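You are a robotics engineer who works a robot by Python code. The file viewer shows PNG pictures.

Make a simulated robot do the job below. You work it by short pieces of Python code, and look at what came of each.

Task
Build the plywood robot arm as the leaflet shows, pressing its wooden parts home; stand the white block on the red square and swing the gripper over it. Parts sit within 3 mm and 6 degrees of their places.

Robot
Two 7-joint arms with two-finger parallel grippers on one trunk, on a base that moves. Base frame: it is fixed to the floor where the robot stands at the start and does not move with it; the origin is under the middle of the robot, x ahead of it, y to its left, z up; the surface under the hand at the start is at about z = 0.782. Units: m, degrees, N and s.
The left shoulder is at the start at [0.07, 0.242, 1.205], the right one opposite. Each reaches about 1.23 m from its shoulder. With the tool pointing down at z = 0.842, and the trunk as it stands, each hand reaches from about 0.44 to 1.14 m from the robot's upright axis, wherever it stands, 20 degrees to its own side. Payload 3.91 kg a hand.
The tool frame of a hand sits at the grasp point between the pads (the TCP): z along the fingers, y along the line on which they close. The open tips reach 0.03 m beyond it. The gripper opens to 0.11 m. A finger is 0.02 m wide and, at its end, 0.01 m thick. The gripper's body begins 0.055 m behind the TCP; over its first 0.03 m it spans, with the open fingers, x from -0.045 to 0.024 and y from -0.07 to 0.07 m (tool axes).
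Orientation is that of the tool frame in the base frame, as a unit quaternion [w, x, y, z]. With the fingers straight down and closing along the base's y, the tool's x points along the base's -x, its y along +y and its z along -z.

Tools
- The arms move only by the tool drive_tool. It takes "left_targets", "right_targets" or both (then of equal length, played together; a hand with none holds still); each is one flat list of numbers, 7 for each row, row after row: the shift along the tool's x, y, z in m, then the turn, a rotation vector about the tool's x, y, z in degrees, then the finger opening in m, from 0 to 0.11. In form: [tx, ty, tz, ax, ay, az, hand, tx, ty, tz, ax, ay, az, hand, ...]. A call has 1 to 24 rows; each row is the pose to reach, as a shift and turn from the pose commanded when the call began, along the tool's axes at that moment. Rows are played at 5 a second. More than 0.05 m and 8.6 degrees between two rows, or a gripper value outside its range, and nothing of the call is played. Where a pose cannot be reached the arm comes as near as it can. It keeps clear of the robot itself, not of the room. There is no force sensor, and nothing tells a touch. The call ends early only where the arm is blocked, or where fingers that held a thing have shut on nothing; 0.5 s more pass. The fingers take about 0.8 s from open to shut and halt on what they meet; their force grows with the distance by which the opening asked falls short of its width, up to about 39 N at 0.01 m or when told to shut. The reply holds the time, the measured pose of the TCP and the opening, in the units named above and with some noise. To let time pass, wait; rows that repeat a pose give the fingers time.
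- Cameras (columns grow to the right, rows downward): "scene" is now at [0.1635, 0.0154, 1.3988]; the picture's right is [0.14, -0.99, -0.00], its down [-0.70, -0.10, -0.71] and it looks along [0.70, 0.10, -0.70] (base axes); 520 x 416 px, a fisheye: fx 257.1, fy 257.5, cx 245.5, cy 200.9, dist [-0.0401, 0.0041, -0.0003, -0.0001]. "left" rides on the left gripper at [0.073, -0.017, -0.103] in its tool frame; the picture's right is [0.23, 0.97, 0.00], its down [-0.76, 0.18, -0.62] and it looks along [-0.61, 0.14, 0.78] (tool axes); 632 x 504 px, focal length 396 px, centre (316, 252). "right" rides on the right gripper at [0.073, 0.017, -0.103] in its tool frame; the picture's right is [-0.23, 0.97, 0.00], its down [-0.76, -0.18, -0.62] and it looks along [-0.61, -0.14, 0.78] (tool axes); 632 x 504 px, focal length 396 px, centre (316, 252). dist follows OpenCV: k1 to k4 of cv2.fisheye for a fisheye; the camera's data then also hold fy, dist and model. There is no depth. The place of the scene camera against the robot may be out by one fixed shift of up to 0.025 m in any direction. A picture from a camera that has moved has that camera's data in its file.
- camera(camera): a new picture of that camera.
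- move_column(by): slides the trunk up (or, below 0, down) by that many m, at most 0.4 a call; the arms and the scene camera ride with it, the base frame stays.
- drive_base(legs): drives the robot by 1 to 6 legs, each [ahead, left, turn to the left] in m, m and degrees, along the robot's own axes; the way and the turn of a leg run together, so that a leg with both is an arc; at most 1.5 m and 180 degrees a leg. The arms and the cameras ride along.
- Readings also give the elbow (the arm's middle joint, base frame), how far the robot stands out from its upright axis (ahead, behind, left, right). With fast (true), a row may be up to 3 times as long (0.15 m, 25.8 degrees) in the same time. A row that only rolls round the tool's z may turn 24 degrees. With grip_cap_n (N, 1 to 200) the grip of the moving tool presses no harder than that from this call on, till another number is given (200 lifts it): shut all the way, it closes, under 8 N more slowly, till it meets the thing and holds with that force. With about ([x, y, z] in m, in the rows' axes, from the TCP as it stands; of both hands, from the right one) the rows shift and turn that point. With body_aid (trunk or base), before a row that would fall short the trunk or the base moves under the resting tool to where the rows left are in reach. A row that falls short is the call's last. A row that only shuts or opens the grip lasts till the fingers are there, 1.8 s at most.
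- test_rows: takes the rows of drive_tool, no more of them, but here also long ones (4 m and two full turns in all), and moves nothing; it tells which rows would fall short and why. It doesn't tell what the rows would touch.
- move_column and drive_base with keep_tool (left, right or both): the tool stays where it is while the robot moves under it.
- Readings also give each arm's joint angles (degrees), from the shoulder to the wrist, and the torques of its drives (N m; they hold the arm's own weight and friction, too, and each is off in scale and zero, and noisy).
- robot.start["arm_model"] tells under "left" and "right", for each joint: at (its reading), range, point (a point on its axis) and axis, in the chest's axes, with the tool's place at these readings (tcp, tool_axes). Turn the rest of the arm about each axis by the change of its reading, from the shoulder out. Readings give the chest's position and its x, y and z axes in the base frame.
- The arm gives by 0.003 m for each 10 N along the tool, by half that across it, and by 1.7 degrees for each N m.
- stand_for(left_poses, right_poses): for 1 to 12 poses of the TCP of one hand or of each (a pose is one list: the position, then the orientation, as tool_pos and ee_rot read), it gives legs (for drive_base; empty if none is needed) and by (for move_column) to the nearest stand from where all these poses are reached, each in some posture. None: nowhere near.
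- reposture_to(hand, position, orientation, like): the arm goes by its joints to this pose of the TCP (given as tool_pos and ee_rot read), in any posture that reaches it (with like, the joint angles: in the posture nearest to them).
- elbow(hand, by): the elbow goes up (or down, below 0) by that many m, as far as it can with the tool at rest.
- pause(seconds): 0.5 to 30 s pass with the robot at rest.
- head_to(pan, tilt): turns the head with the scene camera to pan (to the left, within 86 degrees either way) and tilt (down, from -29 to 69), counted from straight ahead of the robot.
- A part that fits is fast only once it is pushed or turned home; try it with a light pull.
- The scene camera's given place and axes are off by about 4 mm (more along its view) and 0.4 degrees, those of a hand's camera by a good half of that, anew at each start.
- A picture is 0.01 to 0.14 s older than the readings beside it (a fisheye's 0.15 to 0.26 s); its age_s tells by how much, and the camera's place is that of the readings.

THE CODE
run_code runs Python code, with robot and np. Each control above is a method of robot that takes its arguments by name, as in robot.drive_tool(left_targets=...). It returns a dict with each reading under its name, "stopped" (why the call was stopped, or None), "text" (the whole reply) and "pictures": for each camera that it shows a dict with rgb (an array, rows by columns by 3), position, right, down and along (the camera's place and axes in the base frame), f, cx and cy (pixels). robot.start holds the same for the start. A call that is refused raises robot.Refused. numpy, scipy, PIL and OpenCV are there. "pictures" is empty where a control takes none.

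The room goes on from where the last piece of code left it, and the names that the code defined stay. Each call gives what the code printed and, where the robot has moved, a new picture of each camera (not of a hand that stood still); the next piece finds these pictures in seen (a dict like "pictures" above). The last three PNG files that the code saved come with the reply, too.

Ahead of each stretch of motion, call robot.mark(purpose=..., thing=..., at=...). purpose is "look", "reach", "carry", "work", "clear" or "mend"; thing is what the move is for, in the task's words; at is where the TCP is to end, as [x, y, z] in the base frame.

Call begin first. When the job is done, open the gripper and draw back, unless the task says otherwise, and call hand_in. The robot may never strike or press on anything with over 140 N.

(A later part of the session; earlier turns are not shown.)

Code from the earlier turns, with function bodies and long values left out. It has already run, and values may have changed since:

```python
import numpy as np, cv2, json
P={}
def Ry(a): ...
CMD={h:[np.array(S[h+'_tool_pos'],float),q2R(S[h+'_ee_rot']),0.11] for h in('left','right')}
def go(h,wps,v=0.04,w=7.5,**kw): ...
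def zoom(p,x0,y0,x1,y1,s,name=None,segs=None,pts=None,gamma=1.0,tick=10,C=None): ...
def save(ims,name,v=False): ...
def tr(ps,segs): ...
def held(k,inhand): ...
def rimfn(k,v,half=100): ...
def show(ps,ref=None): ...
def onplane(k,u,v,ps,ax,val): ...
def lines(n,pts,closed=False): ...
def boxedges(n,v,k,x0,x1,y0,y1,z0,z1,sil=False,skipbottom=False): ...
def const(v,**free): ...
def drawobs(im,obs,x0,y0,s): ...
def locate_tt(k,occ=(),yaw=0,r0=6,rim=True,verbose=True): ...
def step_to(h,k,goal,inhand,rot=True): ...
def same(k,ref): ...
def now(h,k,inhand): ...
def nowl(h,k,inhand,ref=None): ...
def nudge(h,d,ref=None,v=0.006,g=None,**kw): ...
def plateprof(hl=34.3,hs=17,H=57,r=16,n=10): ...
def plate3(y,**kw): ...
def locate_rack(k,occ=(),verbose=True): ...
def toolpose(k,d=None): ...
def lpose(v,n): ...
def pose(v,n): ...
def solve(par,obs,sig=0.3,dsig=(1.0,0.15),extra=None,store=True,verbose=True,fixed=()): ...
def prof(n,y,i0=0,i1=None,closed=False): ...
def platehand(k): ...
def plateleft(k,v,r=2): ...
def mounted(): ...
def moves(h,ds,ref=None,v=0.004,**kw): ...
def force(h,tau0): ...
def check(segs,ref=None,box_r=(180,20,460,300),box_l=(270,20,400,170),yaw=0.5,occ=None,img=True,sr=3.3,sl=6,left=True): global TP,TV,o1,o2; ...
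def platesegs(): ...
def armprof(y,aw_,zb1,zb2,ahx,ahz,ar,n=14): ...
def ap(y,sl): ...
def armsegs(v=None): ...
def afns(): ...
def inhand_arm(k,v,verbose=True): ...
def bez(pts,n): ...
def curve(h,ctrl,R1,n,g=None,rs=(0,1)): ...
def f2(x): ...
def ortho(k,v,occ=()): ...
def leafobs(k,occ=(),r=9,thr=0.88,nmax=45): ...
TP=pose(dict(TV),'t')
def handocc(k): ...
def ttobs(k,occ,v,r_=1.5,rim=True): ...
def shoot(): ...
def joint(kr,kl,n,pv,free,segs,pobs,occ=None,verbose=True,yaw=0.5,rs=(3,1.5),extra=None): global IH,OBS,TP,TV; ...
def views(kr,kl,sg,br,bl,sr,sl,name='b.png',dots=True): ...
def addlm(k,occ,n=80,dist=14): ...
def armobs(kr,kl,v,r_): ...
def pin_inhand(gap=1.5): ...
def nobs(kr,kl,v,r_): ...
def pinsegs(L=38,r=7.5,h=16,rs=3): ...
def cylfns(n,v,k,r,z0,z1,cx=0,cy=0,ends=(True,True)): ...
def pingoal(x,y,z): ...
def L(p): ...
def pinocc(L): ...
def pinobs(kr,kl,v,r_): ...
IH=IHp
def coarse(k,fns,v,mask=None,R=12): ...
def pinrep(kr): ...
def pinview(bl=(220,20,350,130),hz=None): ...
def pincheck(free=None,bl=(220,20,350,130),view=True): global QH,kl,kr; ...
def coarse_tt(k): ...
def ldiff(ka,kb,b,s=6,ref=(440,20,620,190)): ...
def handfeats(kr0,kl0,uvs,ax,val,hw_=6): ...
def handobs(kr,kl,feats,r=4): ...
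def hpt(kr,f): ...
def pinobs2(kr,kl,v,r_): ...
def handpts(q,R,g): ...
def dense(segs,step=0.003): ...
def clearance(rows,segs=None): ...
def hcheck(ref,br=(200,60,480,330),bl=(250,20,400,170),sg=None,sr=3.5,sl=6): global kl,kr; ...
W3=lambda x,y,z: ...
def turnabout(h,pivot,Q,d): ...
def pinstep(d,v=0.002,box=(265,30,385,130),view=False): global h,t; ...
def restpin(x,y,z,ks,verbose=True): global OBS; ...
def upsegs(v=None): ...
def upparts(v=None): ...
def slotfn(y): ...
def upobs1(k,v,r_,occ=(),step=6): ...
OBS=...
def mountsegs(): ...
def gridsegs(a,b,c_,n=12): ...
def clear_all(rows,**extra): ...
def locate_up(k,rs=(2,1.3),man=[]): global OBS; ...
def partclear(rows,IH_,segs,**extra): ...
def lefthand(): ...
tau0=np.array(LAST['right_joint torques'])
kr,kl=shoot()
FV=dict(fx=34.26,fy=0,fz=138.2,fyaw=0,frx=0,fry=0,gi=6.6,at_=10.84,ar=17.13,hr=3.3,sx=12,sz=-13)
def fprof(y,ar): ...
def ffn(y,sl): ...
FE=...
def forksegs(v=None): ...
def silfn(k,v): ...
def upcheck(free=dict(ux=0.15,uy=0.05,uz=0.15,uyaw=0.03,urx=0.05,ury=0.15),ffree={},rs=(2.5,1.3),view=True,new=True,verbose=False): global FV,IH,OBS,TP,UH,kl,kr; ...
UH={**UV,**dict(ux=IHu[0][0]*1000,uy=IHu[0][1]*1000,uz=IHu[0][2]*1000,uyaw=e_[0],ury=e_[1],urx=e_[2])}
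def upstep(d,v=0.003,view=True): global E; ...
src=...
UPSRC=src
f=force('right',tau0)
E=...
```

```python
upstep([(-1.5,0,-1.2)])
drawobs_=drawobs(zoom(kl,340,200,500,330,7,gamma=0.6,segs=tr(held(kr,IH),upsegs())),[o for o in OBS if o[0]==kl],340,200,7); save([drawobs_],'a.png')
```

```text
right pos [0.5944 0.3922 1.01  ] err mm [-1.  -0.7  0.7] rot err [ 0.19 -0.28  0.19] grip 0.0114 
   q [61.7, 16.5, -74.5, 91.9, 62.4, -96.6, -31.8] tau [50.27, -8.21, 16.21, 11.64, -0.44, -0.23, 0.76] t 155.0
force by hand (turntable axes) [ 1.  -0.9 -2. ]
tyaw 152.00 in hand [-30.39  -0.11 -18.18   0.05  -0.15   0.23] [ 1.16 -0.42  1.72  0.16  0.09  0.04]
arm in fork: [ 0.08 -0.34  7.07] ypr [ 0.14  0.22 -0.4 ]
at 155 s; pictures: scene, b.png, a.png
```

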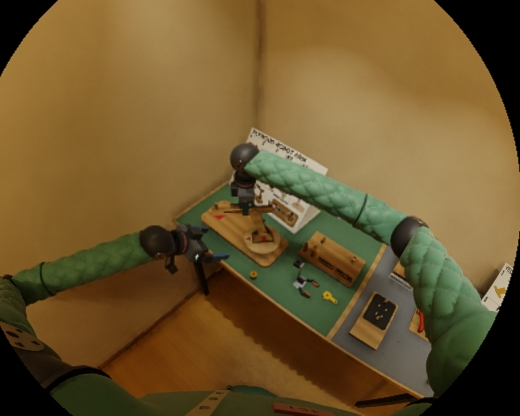

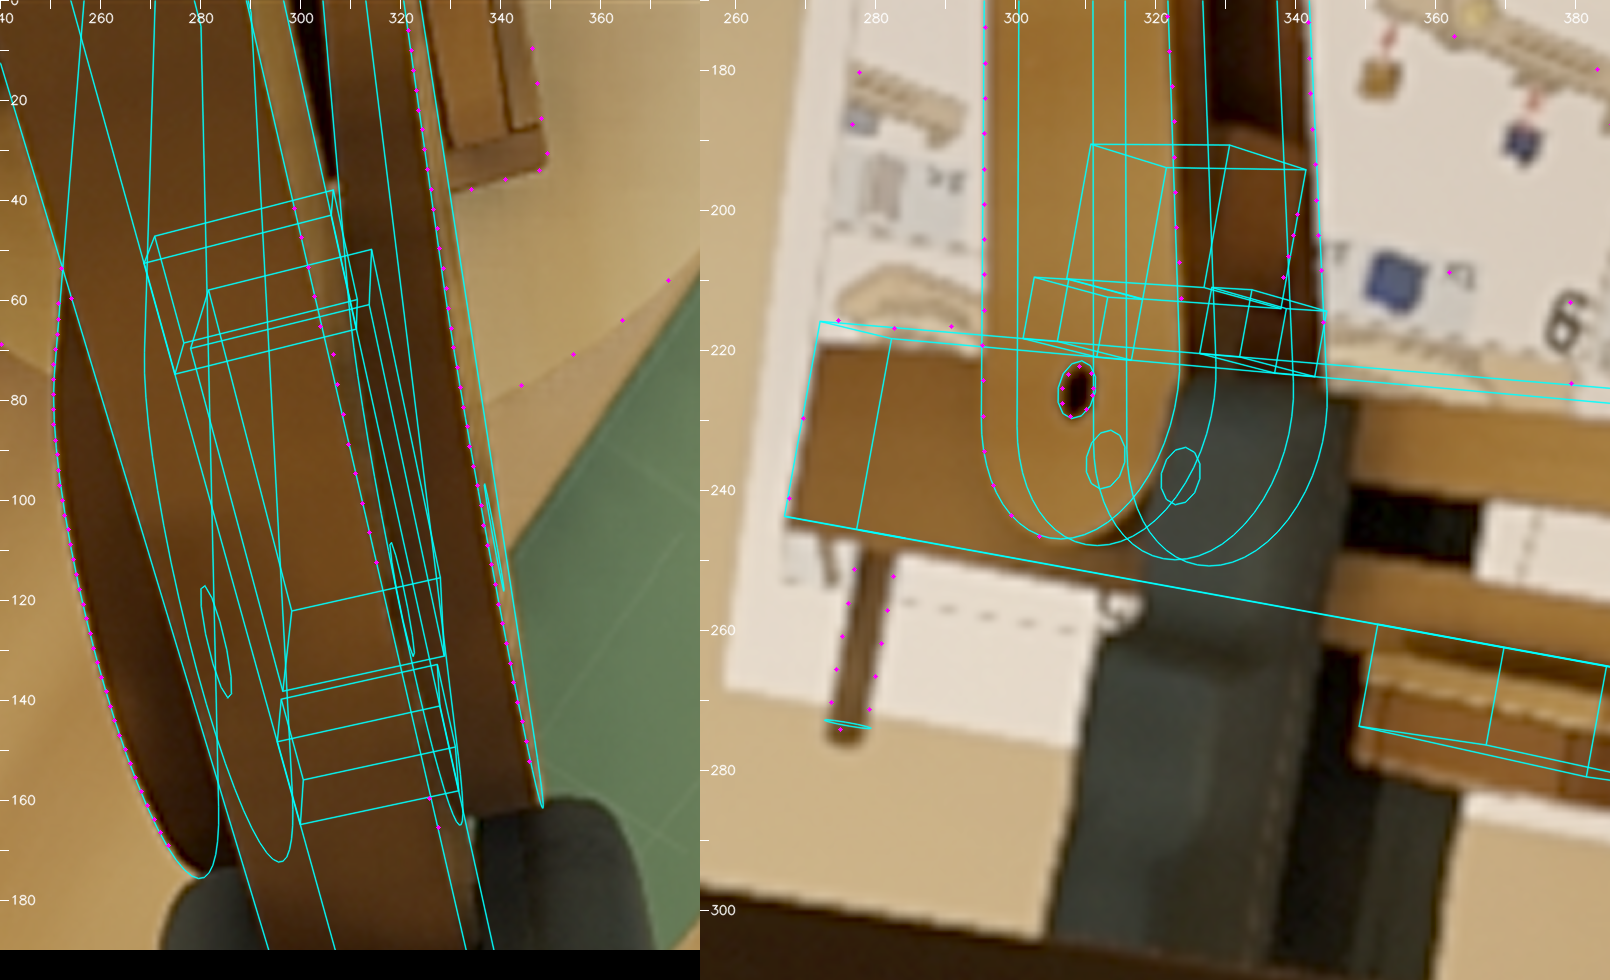

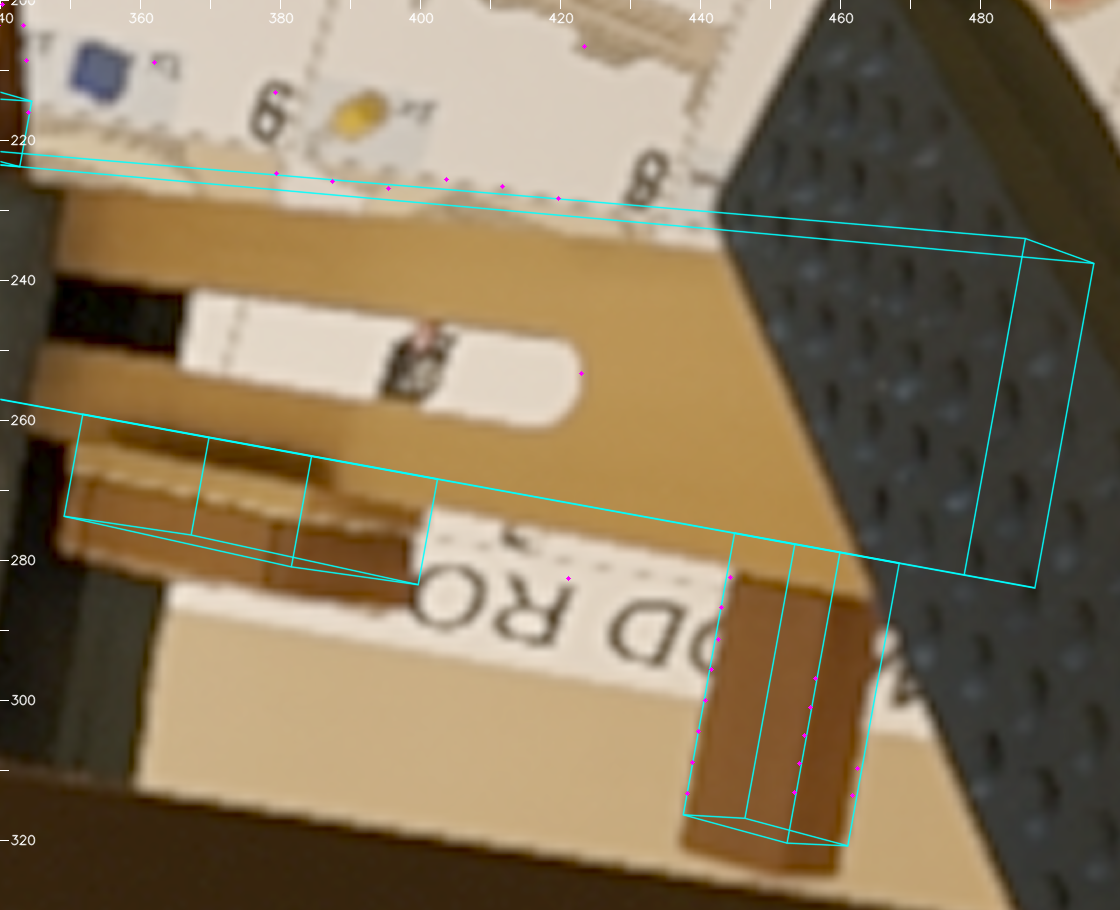

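```python
def shift_by_left(fns,v,mask=None,R=7):
    """move the right camera's estimate so that the held part's edges match in the left picture"""
    d0=P[kl].get('delta'); d0=np.zeros(6) if d0 is None else d0.copy()
    r=coarse(kl,fns,dict(v),mask=mask,R=R)
    if r is None: return
    sh=P[kl]['delta'][:3]-d0[:3]; P[kl]['delta']=d0
    if P[kr].get('delta') is None: P[kr]['delta']=np.zeros(6)
    P[kr]['delta'][:3]-=sh; return r
src=UPSRC.replace("nmax=30); solve(const(v),lo,verbose=False)","nmax=30); solve(const(v),lo,verbose=False)\n            shift_by_left(boxedges('u',v,kl,'xb','xt','-ut','ut','-ub','uh',sil=True)+boxedges('u',v,kl,'tn-ta','tn+ta','-tb','tb','uh','tz_')+[USF]+cylfns('u',v,kl,'wr','uh+3','wz_',cx='wp',ends=(False,True)),v,hullmask(kl,handocc(kr)+mounted(),1),R=5)")
src=src.replace("rs=(2.5,1.3)","rs=(3,2,1.3)")
UPSRC=src; exec(src)
UH.update(ux=-30.2,uz=-18.15,ury=0.0); P[kr].pop('delta')
E=upcheck(new=False)
save([drawobs(zoom(kl,340,200,500,330,7,gamma=0.6,segs=tr(held(kr,IH),upsegs())),[o for o in OBS if o[0]==kl],340,200,7)],'a.png')
```

```text
tyaw 151.98 in hand [-30.3    0.03 -16.39   0.05  -0.16  -0.24] [ 1.09 -0.37  2.02  0.14  0.05  0.06]
arm in fork: [ 0.18 -0.16  9.13] ypr [ 0.17 -0.21 -0.41]
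at 155 s; pictures: b.png, a.png
```

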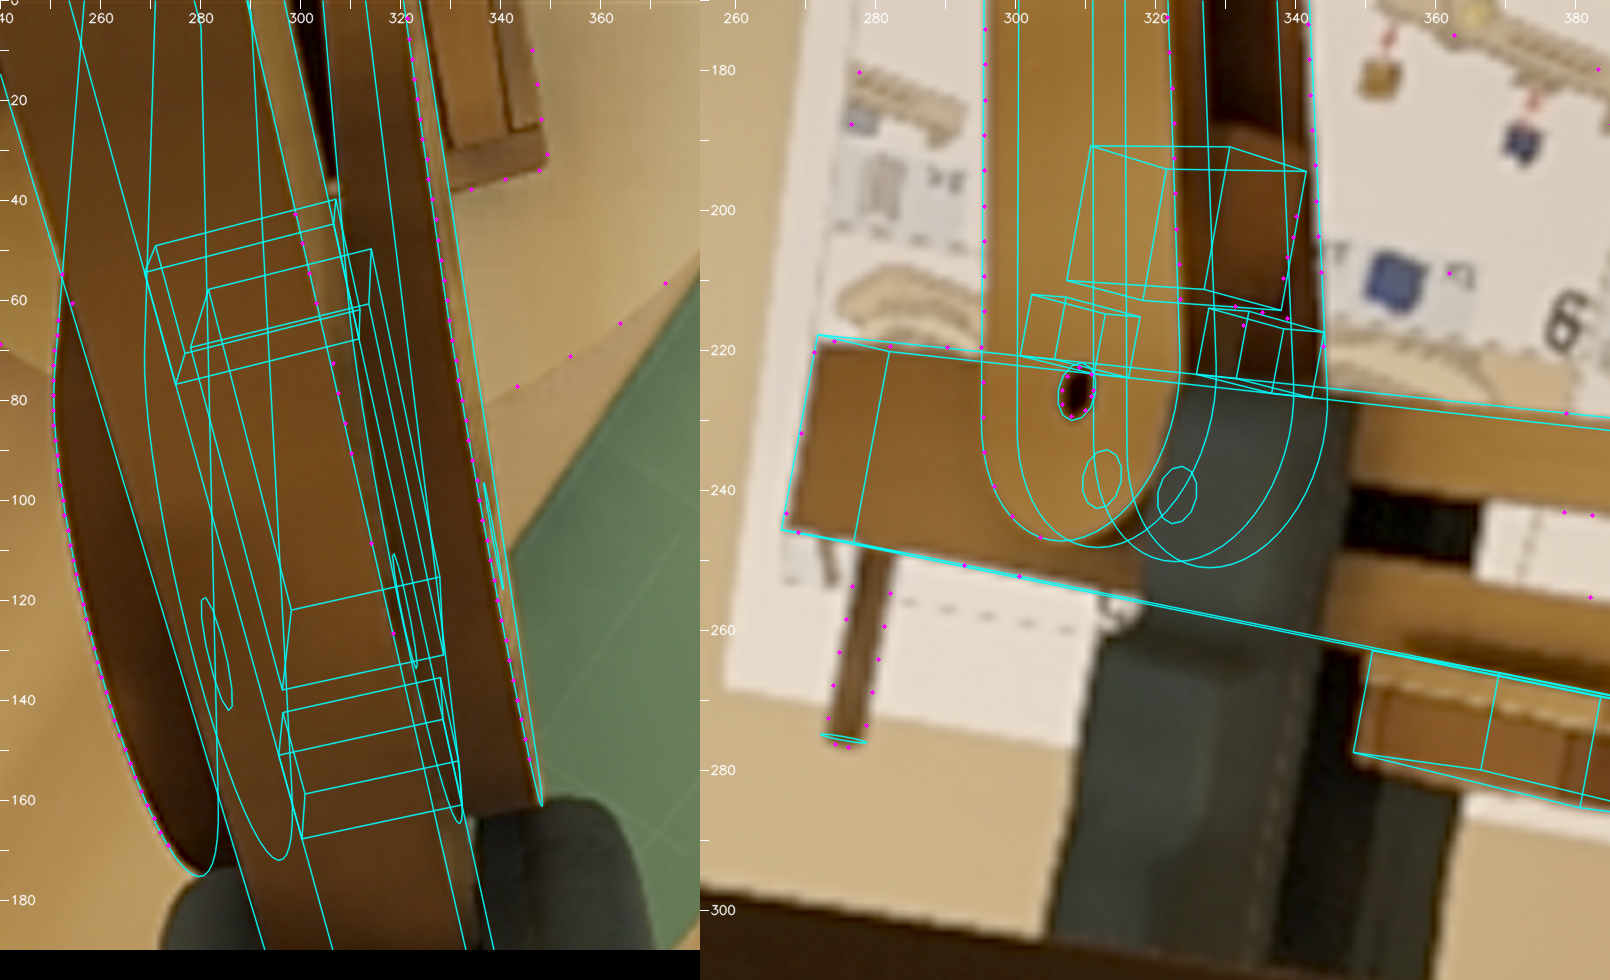

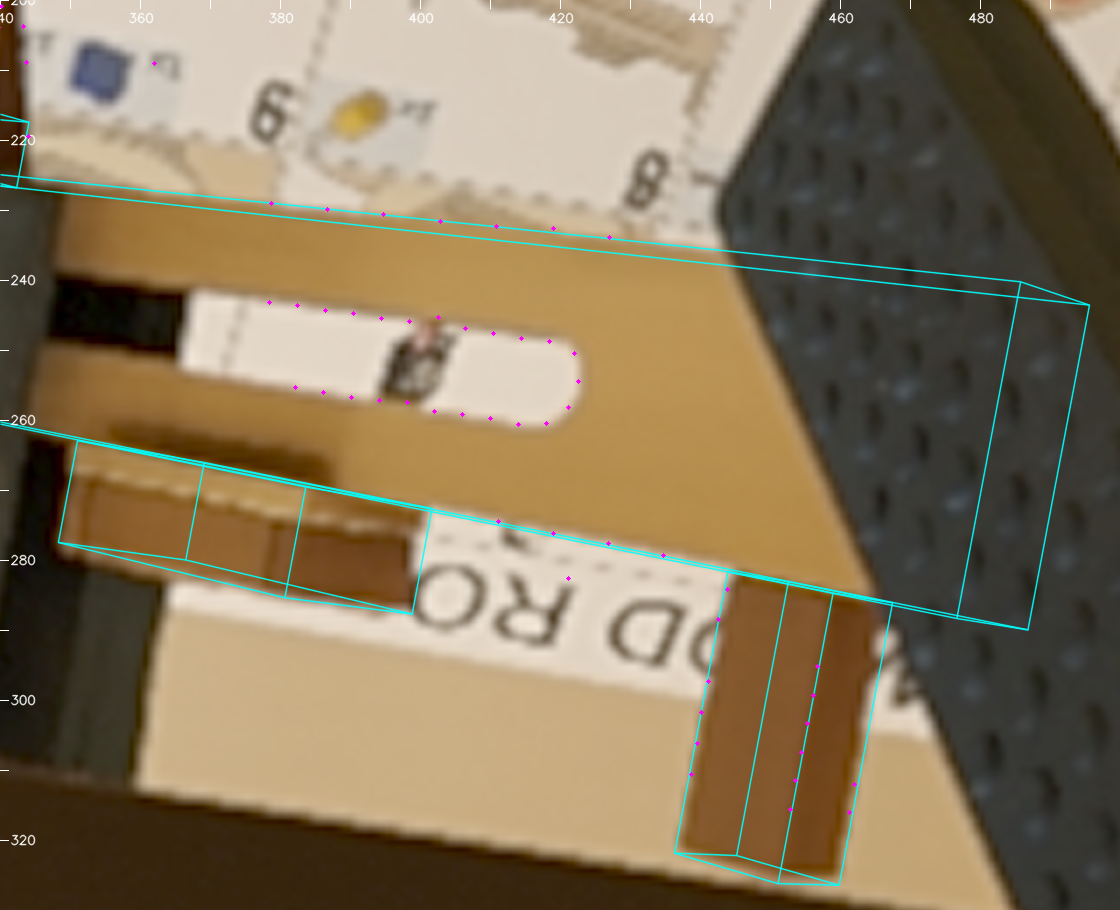

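```python
FV['at2']=11.8; FE['topR']=ffn('-at2','6:')
UH.update(ux=-30.2,uy=-0.11,uz=-18.15,ury=0.0)
E=upcheck(new=False,free=dict(ux=0.05,uy=0.03,uz=0.02,uyaw=0.03,urx=0.05,ury=0.1),ffree=dict(at2=0.5),verbose=True)
```

```text
tyaw=151.98±0.07, at2=11.92±0.03, ux=-30.18±0.05, uy=-0.13±0.02, uz=-18.15±0.02, uyaw=0.04±0.03, urx=-0.16±0.05, ury=-0.26±0.07 | n 381 rms px 0.28
   l83 [-0.04 -0.73  1.66 -0.06  0.09  0.2 ]
   r83 [ 1.4  -0.23  3.96 -0.02  0.01  0.13]
tyaw 151.98 in hand [-30.18  -0.13 -18.15   0.04  -0.16  -0.26] [ 1.4  -0.23  3.96 -0.02  0.01  0.13]
arm in fork: [-0.12 -0.29  9.2 ] ypr [ 0.24 -0.12 -0.28]
at 155 s; pictures: b.png
```

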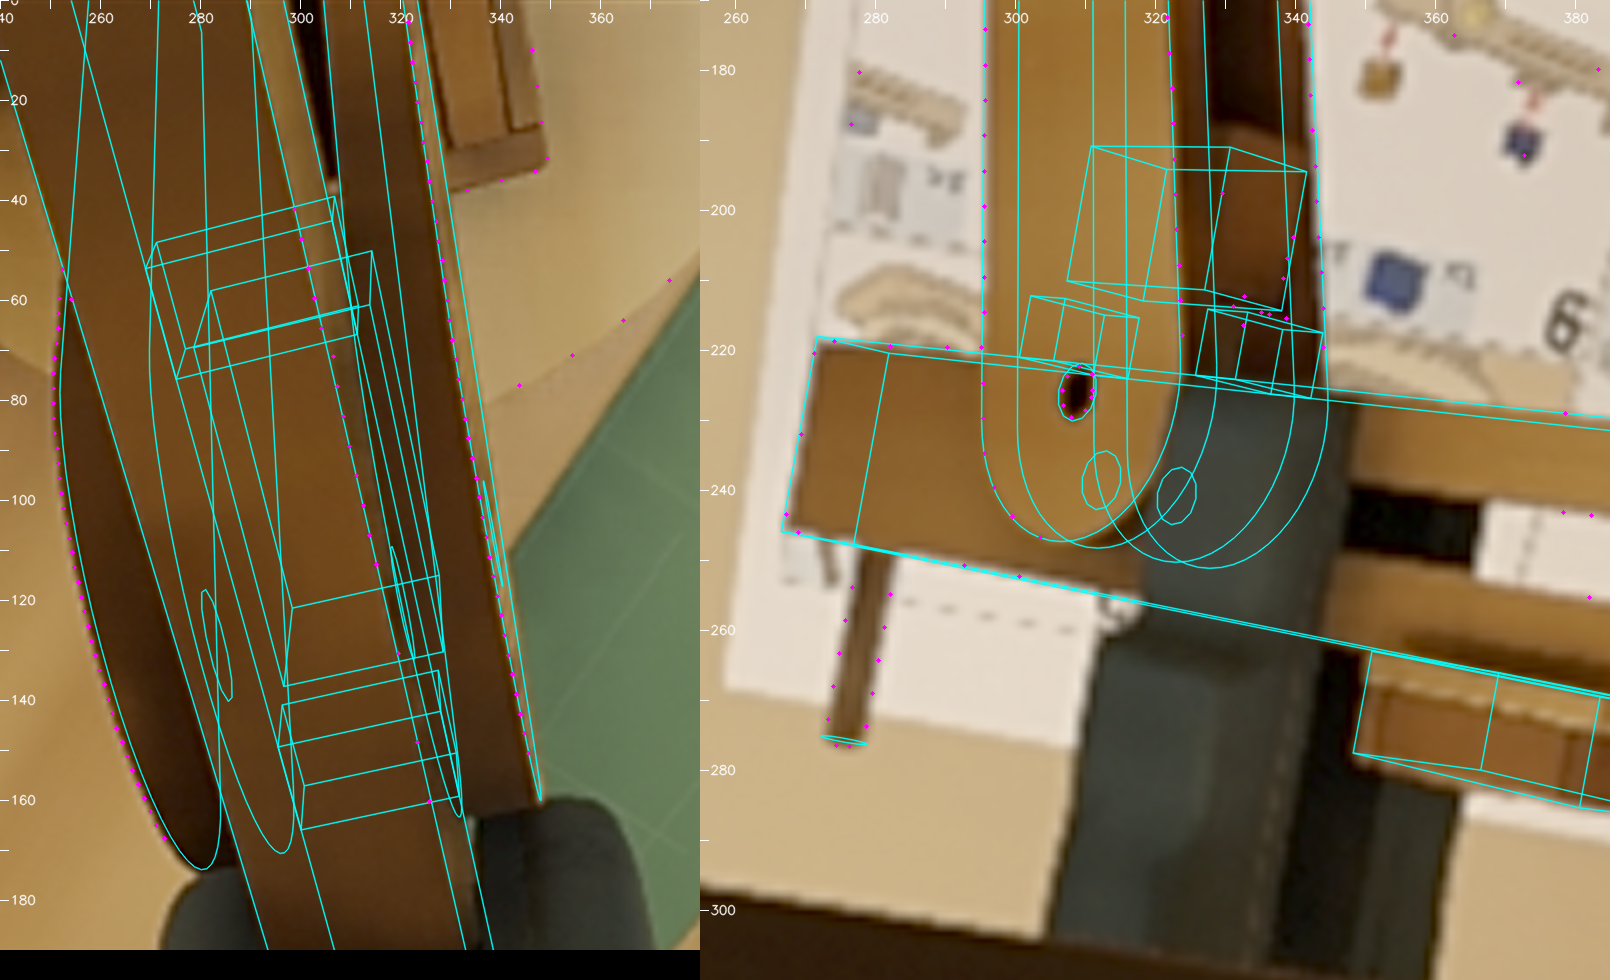

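```python
UFREE=dict(ux=0.05,uy=0.03,uz=0.05,uyaw=0.03,urx=0.05,ury=0.2)
def upstep(d,v=0.003,view=True,free=UFREE):
    global E
    moves('right',d,v=v); f=force('right',tau0); E=upcheck(view=view,free=free); return f
tau0=np.array([50.8,-8.05,16.8,11.9,-0.3,-0.22,0.62]); KPRE=kl
moves('right',[(0,0,-3.5)],v=0.002); f=force('right',tau0)
if f[2]>-3: upstep([(0,0,-3.5)],v=0.002)
else: E=upcheck(free=UFREE)
```

```text
right pos [0.5951 0.393  1.0066] err mm [-0.3  0.1  0.8] rot err [ 0.19 -0.28  0.19] grip 0.0114 
   q [61.5, 16.5, -74.5, 91.7, 62.3, -96.5, -31.9] tau [50.93, -7.6, 16.21, 11.66, -0.48, -0.21, 0.59] t 155.9
force by hand (turntable axes) [-0.4 -0.7 -0.9]
right pos [0.5955 0.3915 1.0023] err mm [ 0.1 -1.4 -0. ] rot err [ 0.33 -0.19  0.19] grip 0.0114 
   q [61.3, 16.5, -74.6, 91.6, 62.1, -96.2, -32.0] tau [50.84, -6.25, 16.92, 11.25, -0.47, -0.53, 0.78] t 156.6
force by hand (turntable axes) [-2.   0.1 -0. ]
tyaw 152.02 in hand [-30.15  -0.13 -18.13   0.02  -0.13  -0.15] [ 1.21  0.59  3.96  0.06 -0.15  0.08]
arm in fork: [-0.25  0.02  1.81] ypr [ 0.19 -0.02 -0.25]
at 157 s; pictures: scene, right, b.png
```

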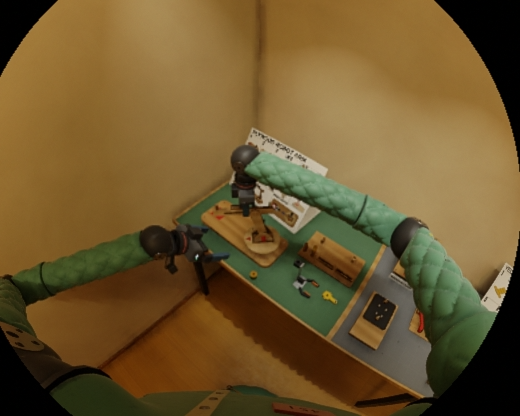

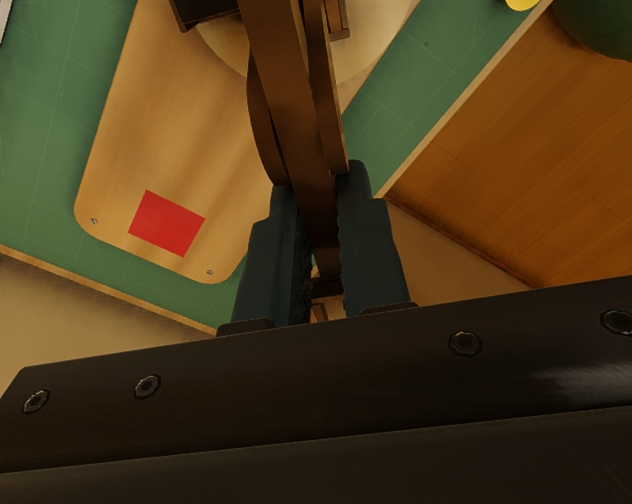

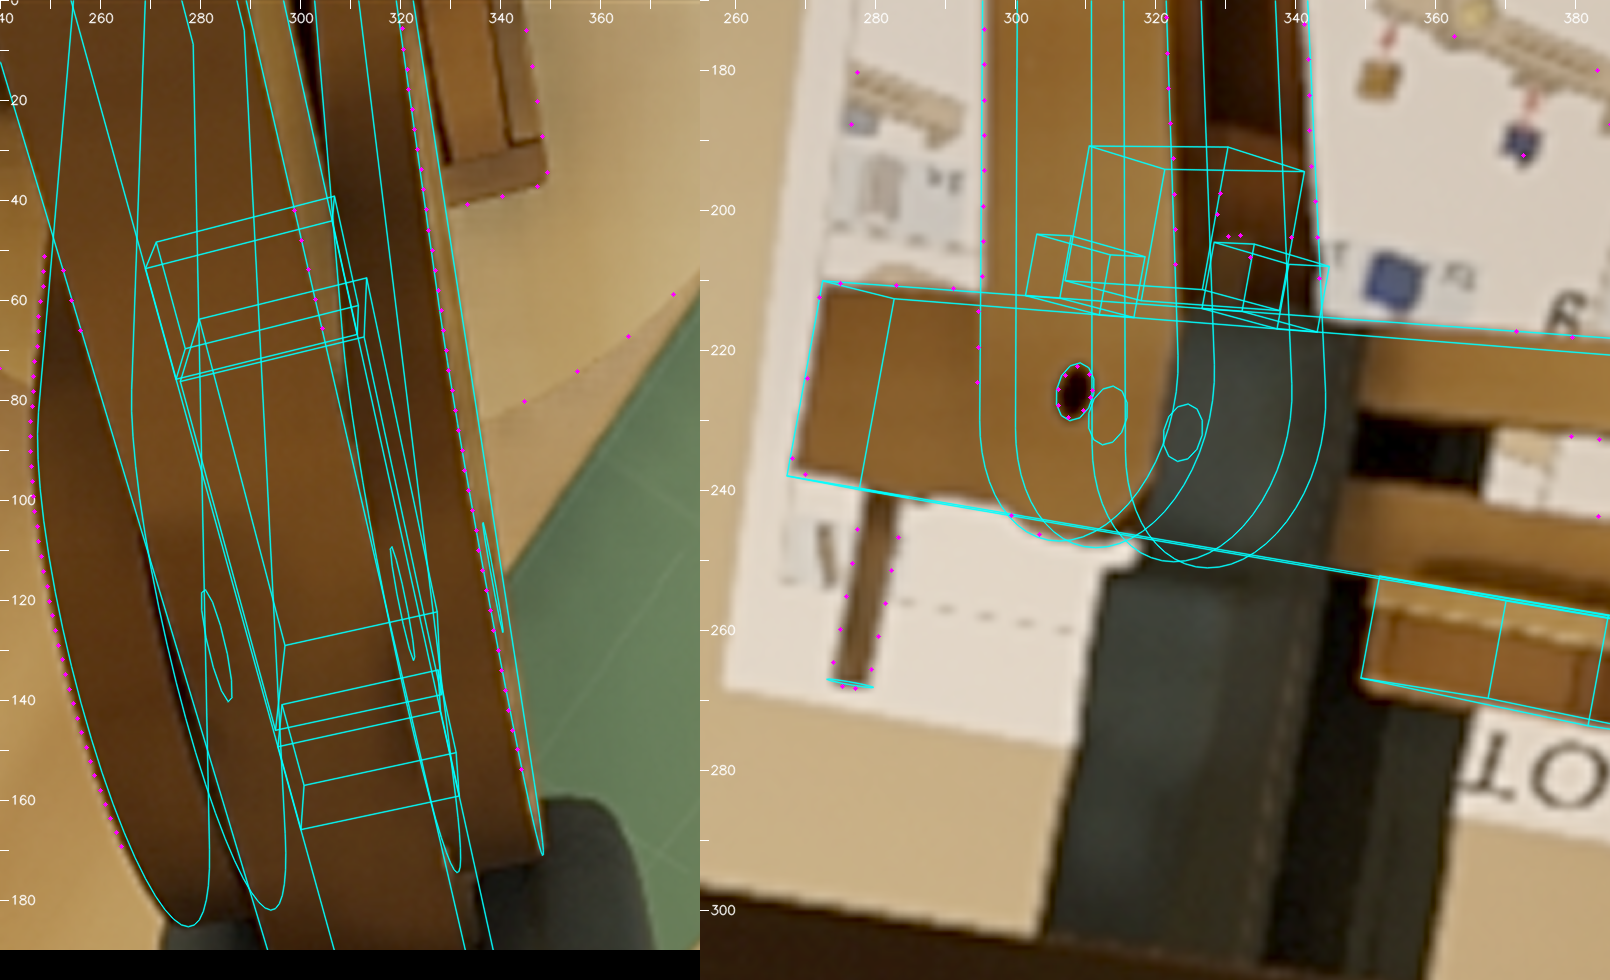

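```python
robot.mark(purpose='work',thing='upper arm (press home)',at=[float(x) for x in CMD['right'][0]-[0,0,0.002]])
SEATU=[CMD['right'][0].copy(),CMD['right'][1].copy()]; KPRE=kl
def upturn(d,pitch=0,v=0.002,free=dict(ux=0.1,uy=0.03,uz=0.2,uyaw=0.03,urx=0.05,ury=0.5)):
    global E
    w=turnabout('right',held(kr,IH)[0],TP[1]@Ry(pitch)@TP[1].T,d); go('right',[w],v=v); f=force('right',tau0); E=upcheck(view=False,free=free)
    print('cmd from z=1.8 pose',np.round(TP[1].T@(CMD['right'][0]-SEATU[0])*1000,2))
    save(ldiff(KPRE,kl,(260,20,470,320),s=3),'a.png'); return f
upturn((-0.2,0.3,-3.5),-0.25)
```

```text
right pos [0.595  0.3932 1.0022] err mm [-0.5  0.7  3.2] rot err [ 0.21 -0.41  0.19] grip 0.0114 
   q [61.2, 16.5, -74.6, 91.5, 62.1, -96.1, -32.1] tau [48.47, -5.29, 14.47, 10.86, -0.46, -0.57, 0.73] t 157.1
force by hand (turntable axes) [-2.1  0.3 -4.1]
tyaw 152.01 in hand [-30.05  -0.13 -17.9    0.01  -0.13  -0.17] [ 1.45  1.19  3.51 -0.04 -0.12 -0.02]
arm in fork: [-0.16 -0.16  0.98] ypr [ 0.16 -0.02 -0.24]
cmd from z=1.8 pose [-0.27  0.3  -3.37]
at 157 s; pictures: scene, a.png
```

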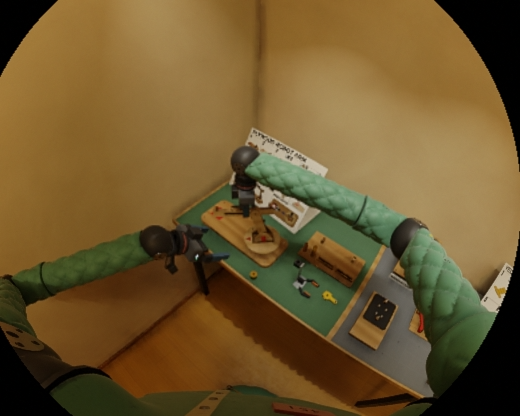

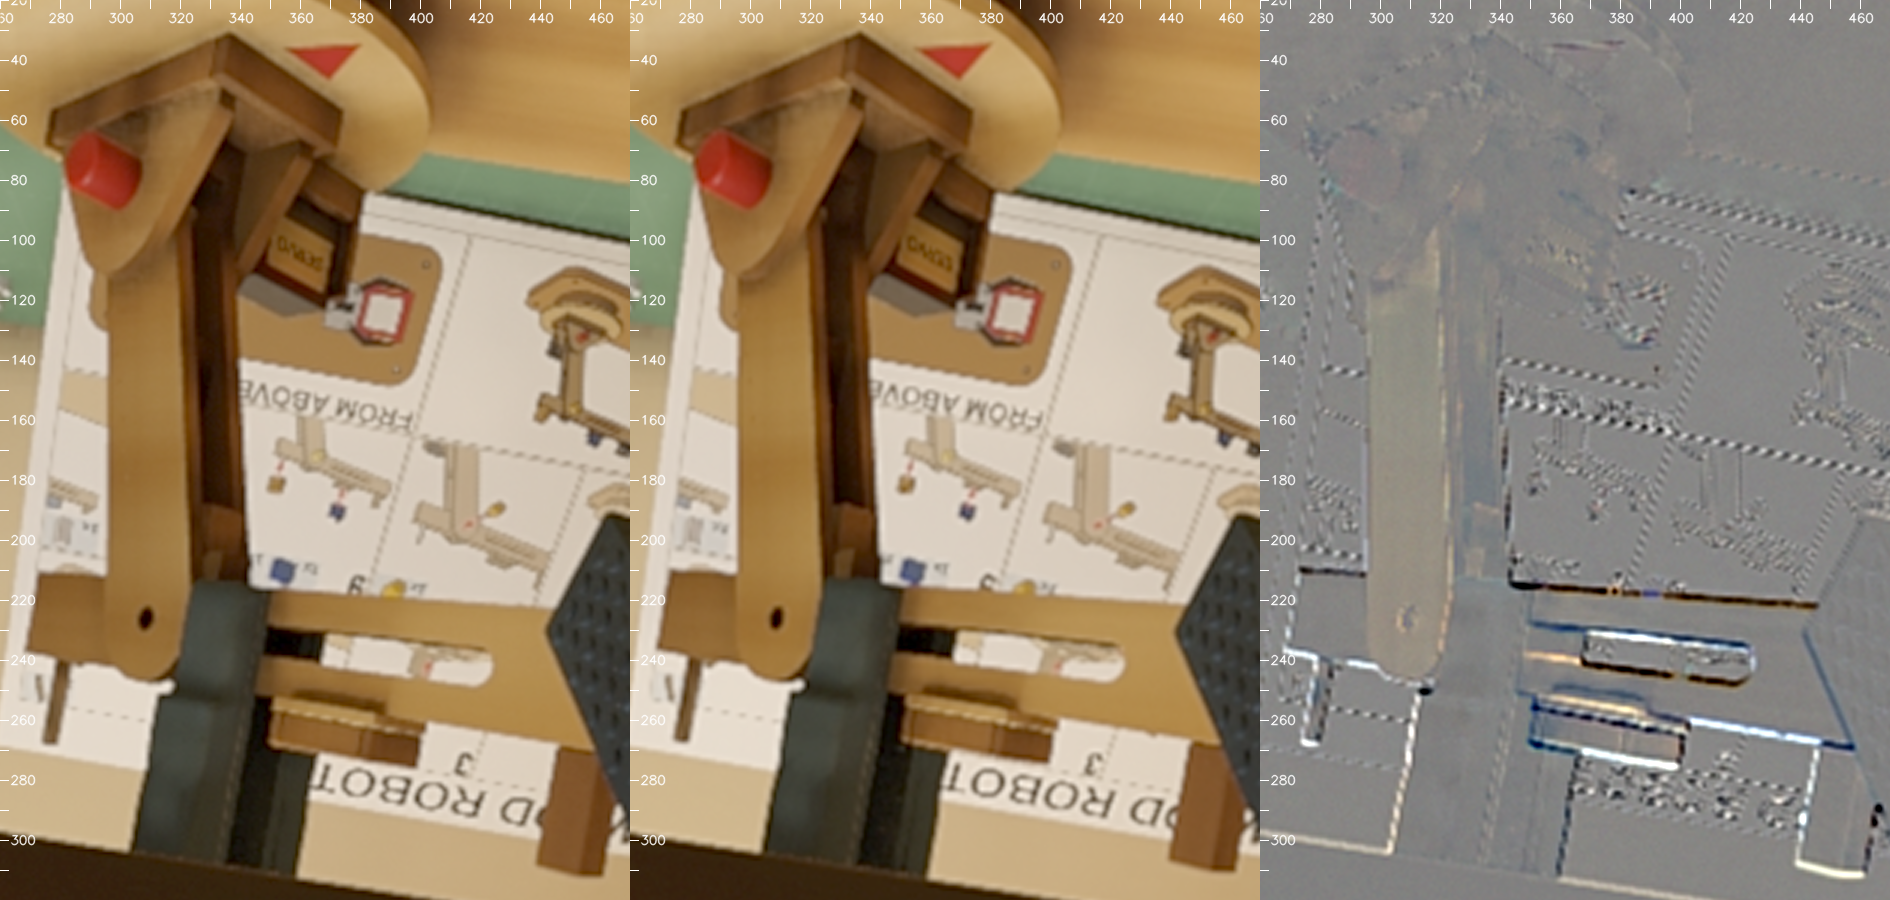

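```python
upturn((-0.2,0.25,-3.0),-0.25)
```

```text
right pos [0.5948 0.3934 1.0019] err mm [-0.8  1.3  5.8] rot err [ 0.09 -0.63  0.19] grip 0.0114 
   q [61.2, 16.4, -74.6, 91.3, 62.1, -96.0, -32.2] tau [43.38, -3.26, 10.31, 7.38, -0.71, -0.59, 0.64] t 157.7
force by hand (turntable axes) [ -2.9  -1.  -13.3]
tyaw 152.01 in hand [-30.02  -0.12 -17.84  -0.01  -0.12  -0.21] [1.63 1.17 2.86 0.02 0.03 0.01]
arm in fork: [ 0.29 -0.28  0.25] ypr [ 0.17 -0.14 -0.21]
cmd from z=1.8 pose [-0.53  0.55 -6.24]
at 158 s; pictures: scene, a.png
```

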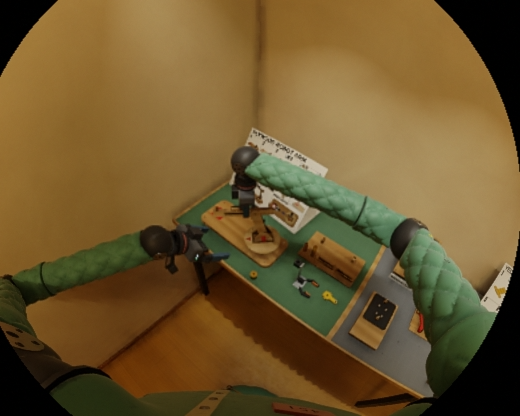

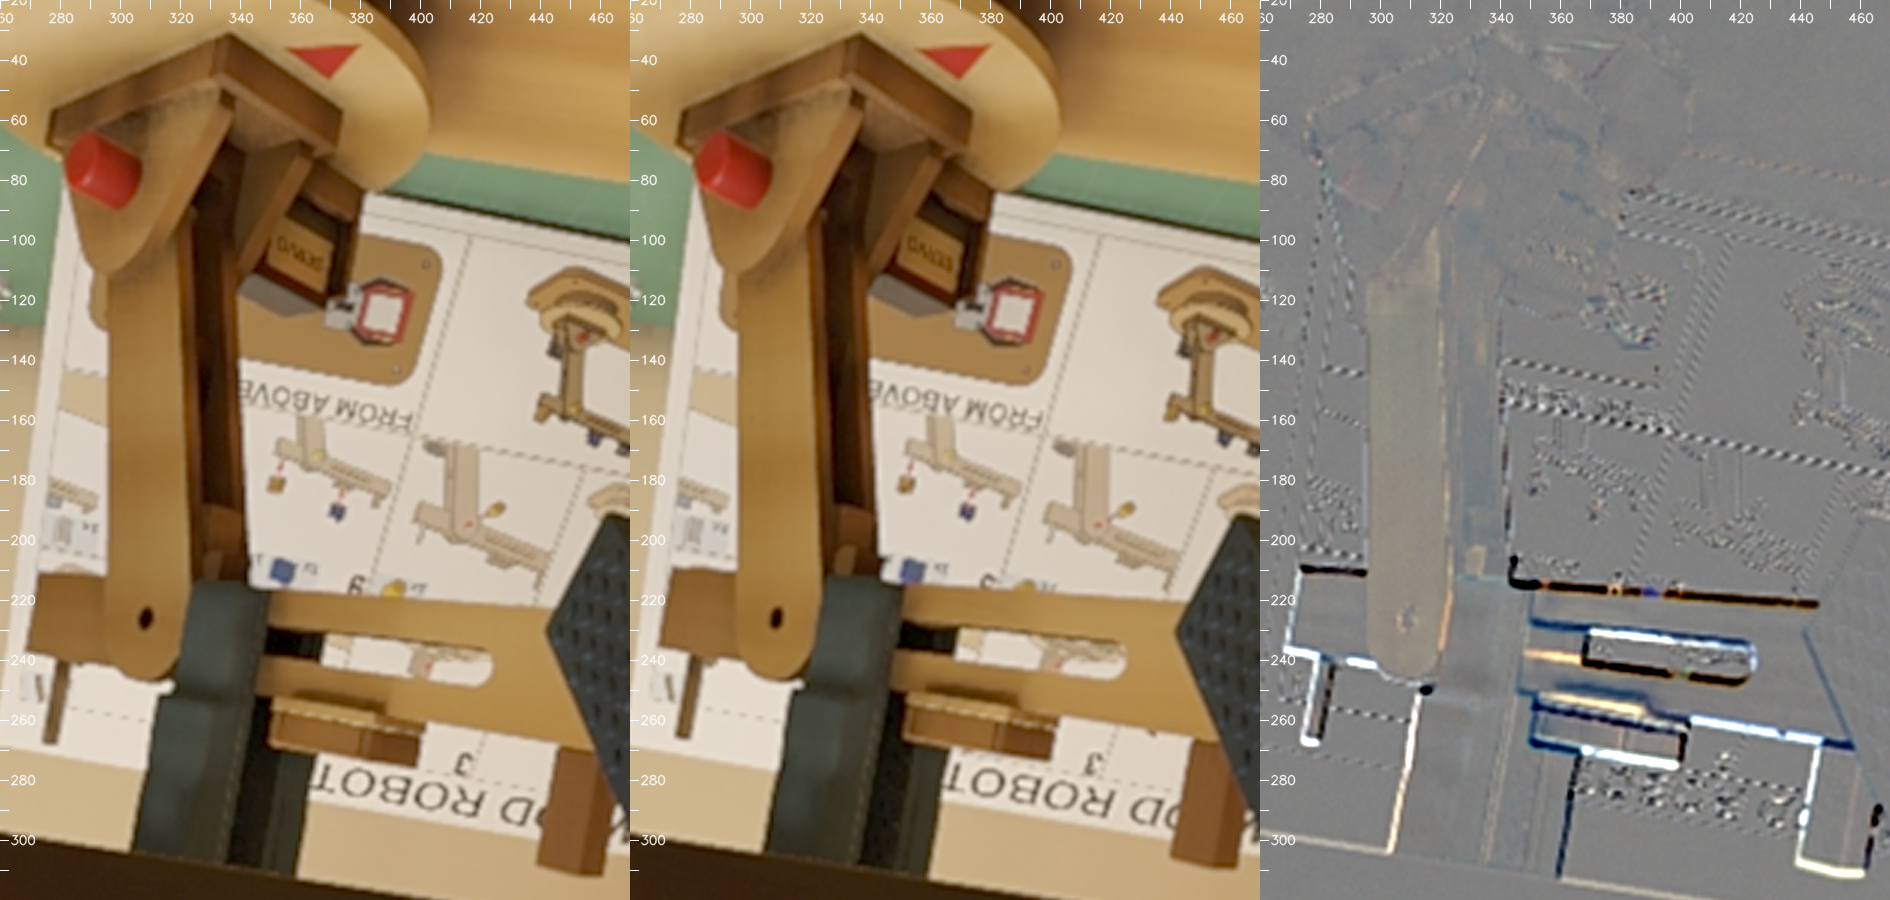

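```python
KP13=kl
upturn((-0.3,0.3,-2.2),-0.1)
save(ldiff(KP13,kl,(260,20,470,320),s=3),'b.png')
```

```text
right pos [0.5945 0.3933 1.0017] err mm [-1.2  1.6  7.8] rot err [ 0.05 -0.72  0.19] grip 0.0114 
   q [61.2, 16.4, -74.7, 91.3, 62.0, -96.0, -32.2] tau [38.99, -2.24, 8.57, 8.0, -0.28, -0.66, 0.74] t 158.4
force by hand (turntable axes) [ -2.4   1.1 -17. ]
tyaw 151.98 in hand [-29.98  -0.1  -17.74  -0.03  -0.11  -0.12] [ 1.55  1.72  2.61 -0.1  -0.11 -0.01]
arm in fork: [ 0.35 -0.27  0.27] ypr [ 0.15 -0.02 -0.2 ]
cmd from z=1.8 pose [-0.85  0.85 -8.39]
at 158 s; pictures: scene, a.png, b.png
```

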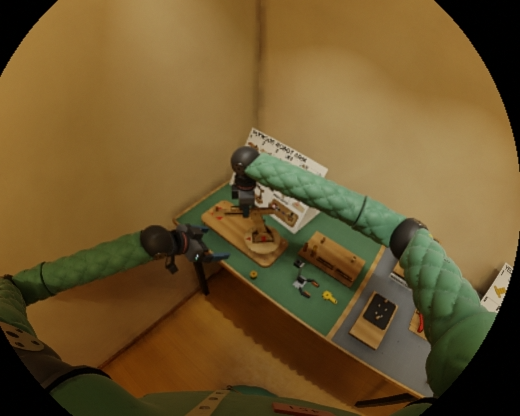

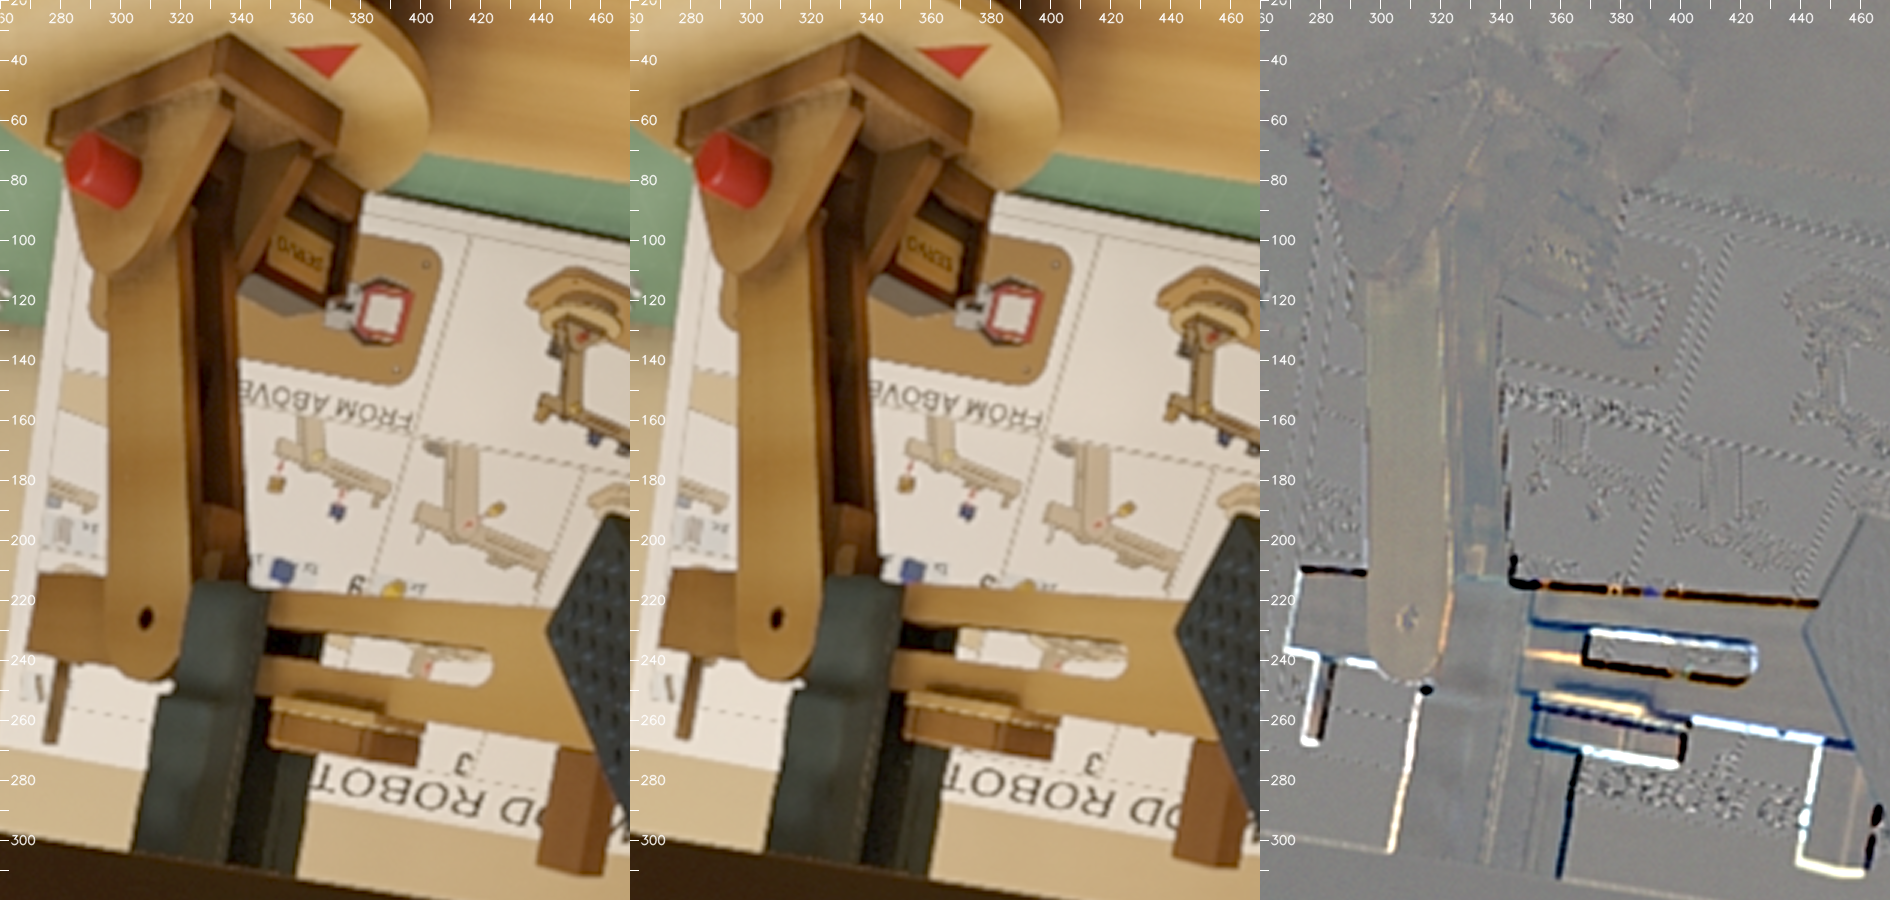

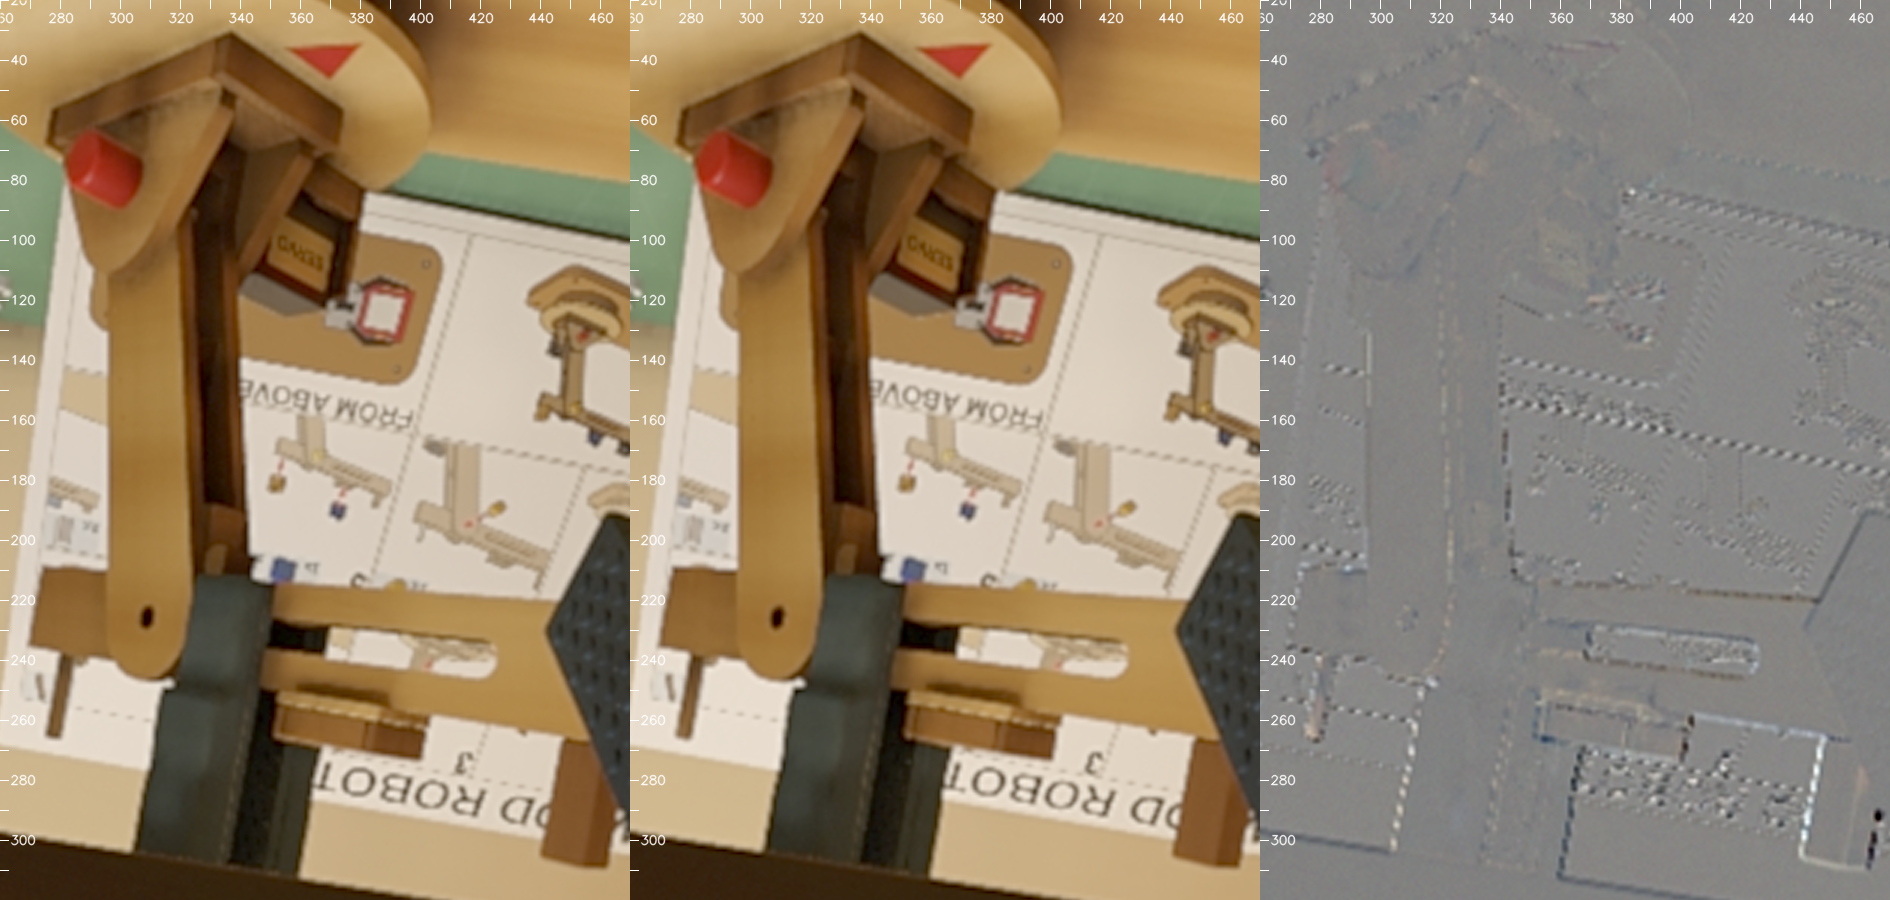

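```python
KP17=kl
robot.mark(purpose='work',thing='upper arm (light pull)',at=[float(x) for x in SEATU[0]])
upturn((1.2,-0.9,9.2),0.65,v=0.003)
save(ldiff(KP17,kl,(260,20,470,320),s=3),'a.png')
```

```text
right pos [0.595  0.3934 1.0019] err mm [-0.   0.3 -0.9] rot err [0.3  0.1  0.19] grip 0.0114 
   q [61.1, 16.5, -74.5, 91.6, 62.2, -96.1, -32.1] tau [53.8, -6.25, 18.58, 10.82, -0.84, -0.95, 0.55] t 159.4
force by hand (turntable axes) [-4.4 -0.4  3.5]
tyaw 152.06 in hand [-29.97  -0.11 -17.63  -0.03  -0.1   -0.06] [-0.24  0.07  1.87 -0.12 -0.14  0.08]
arm in fork: [ 0.31 -0.28  0.32] ypr [ 0.12 -0.1  -0.12]
cmd from z=1.8 pose [ 0.45 -0.05  0.49]
at 159 s; pictures: scene, a.png
```

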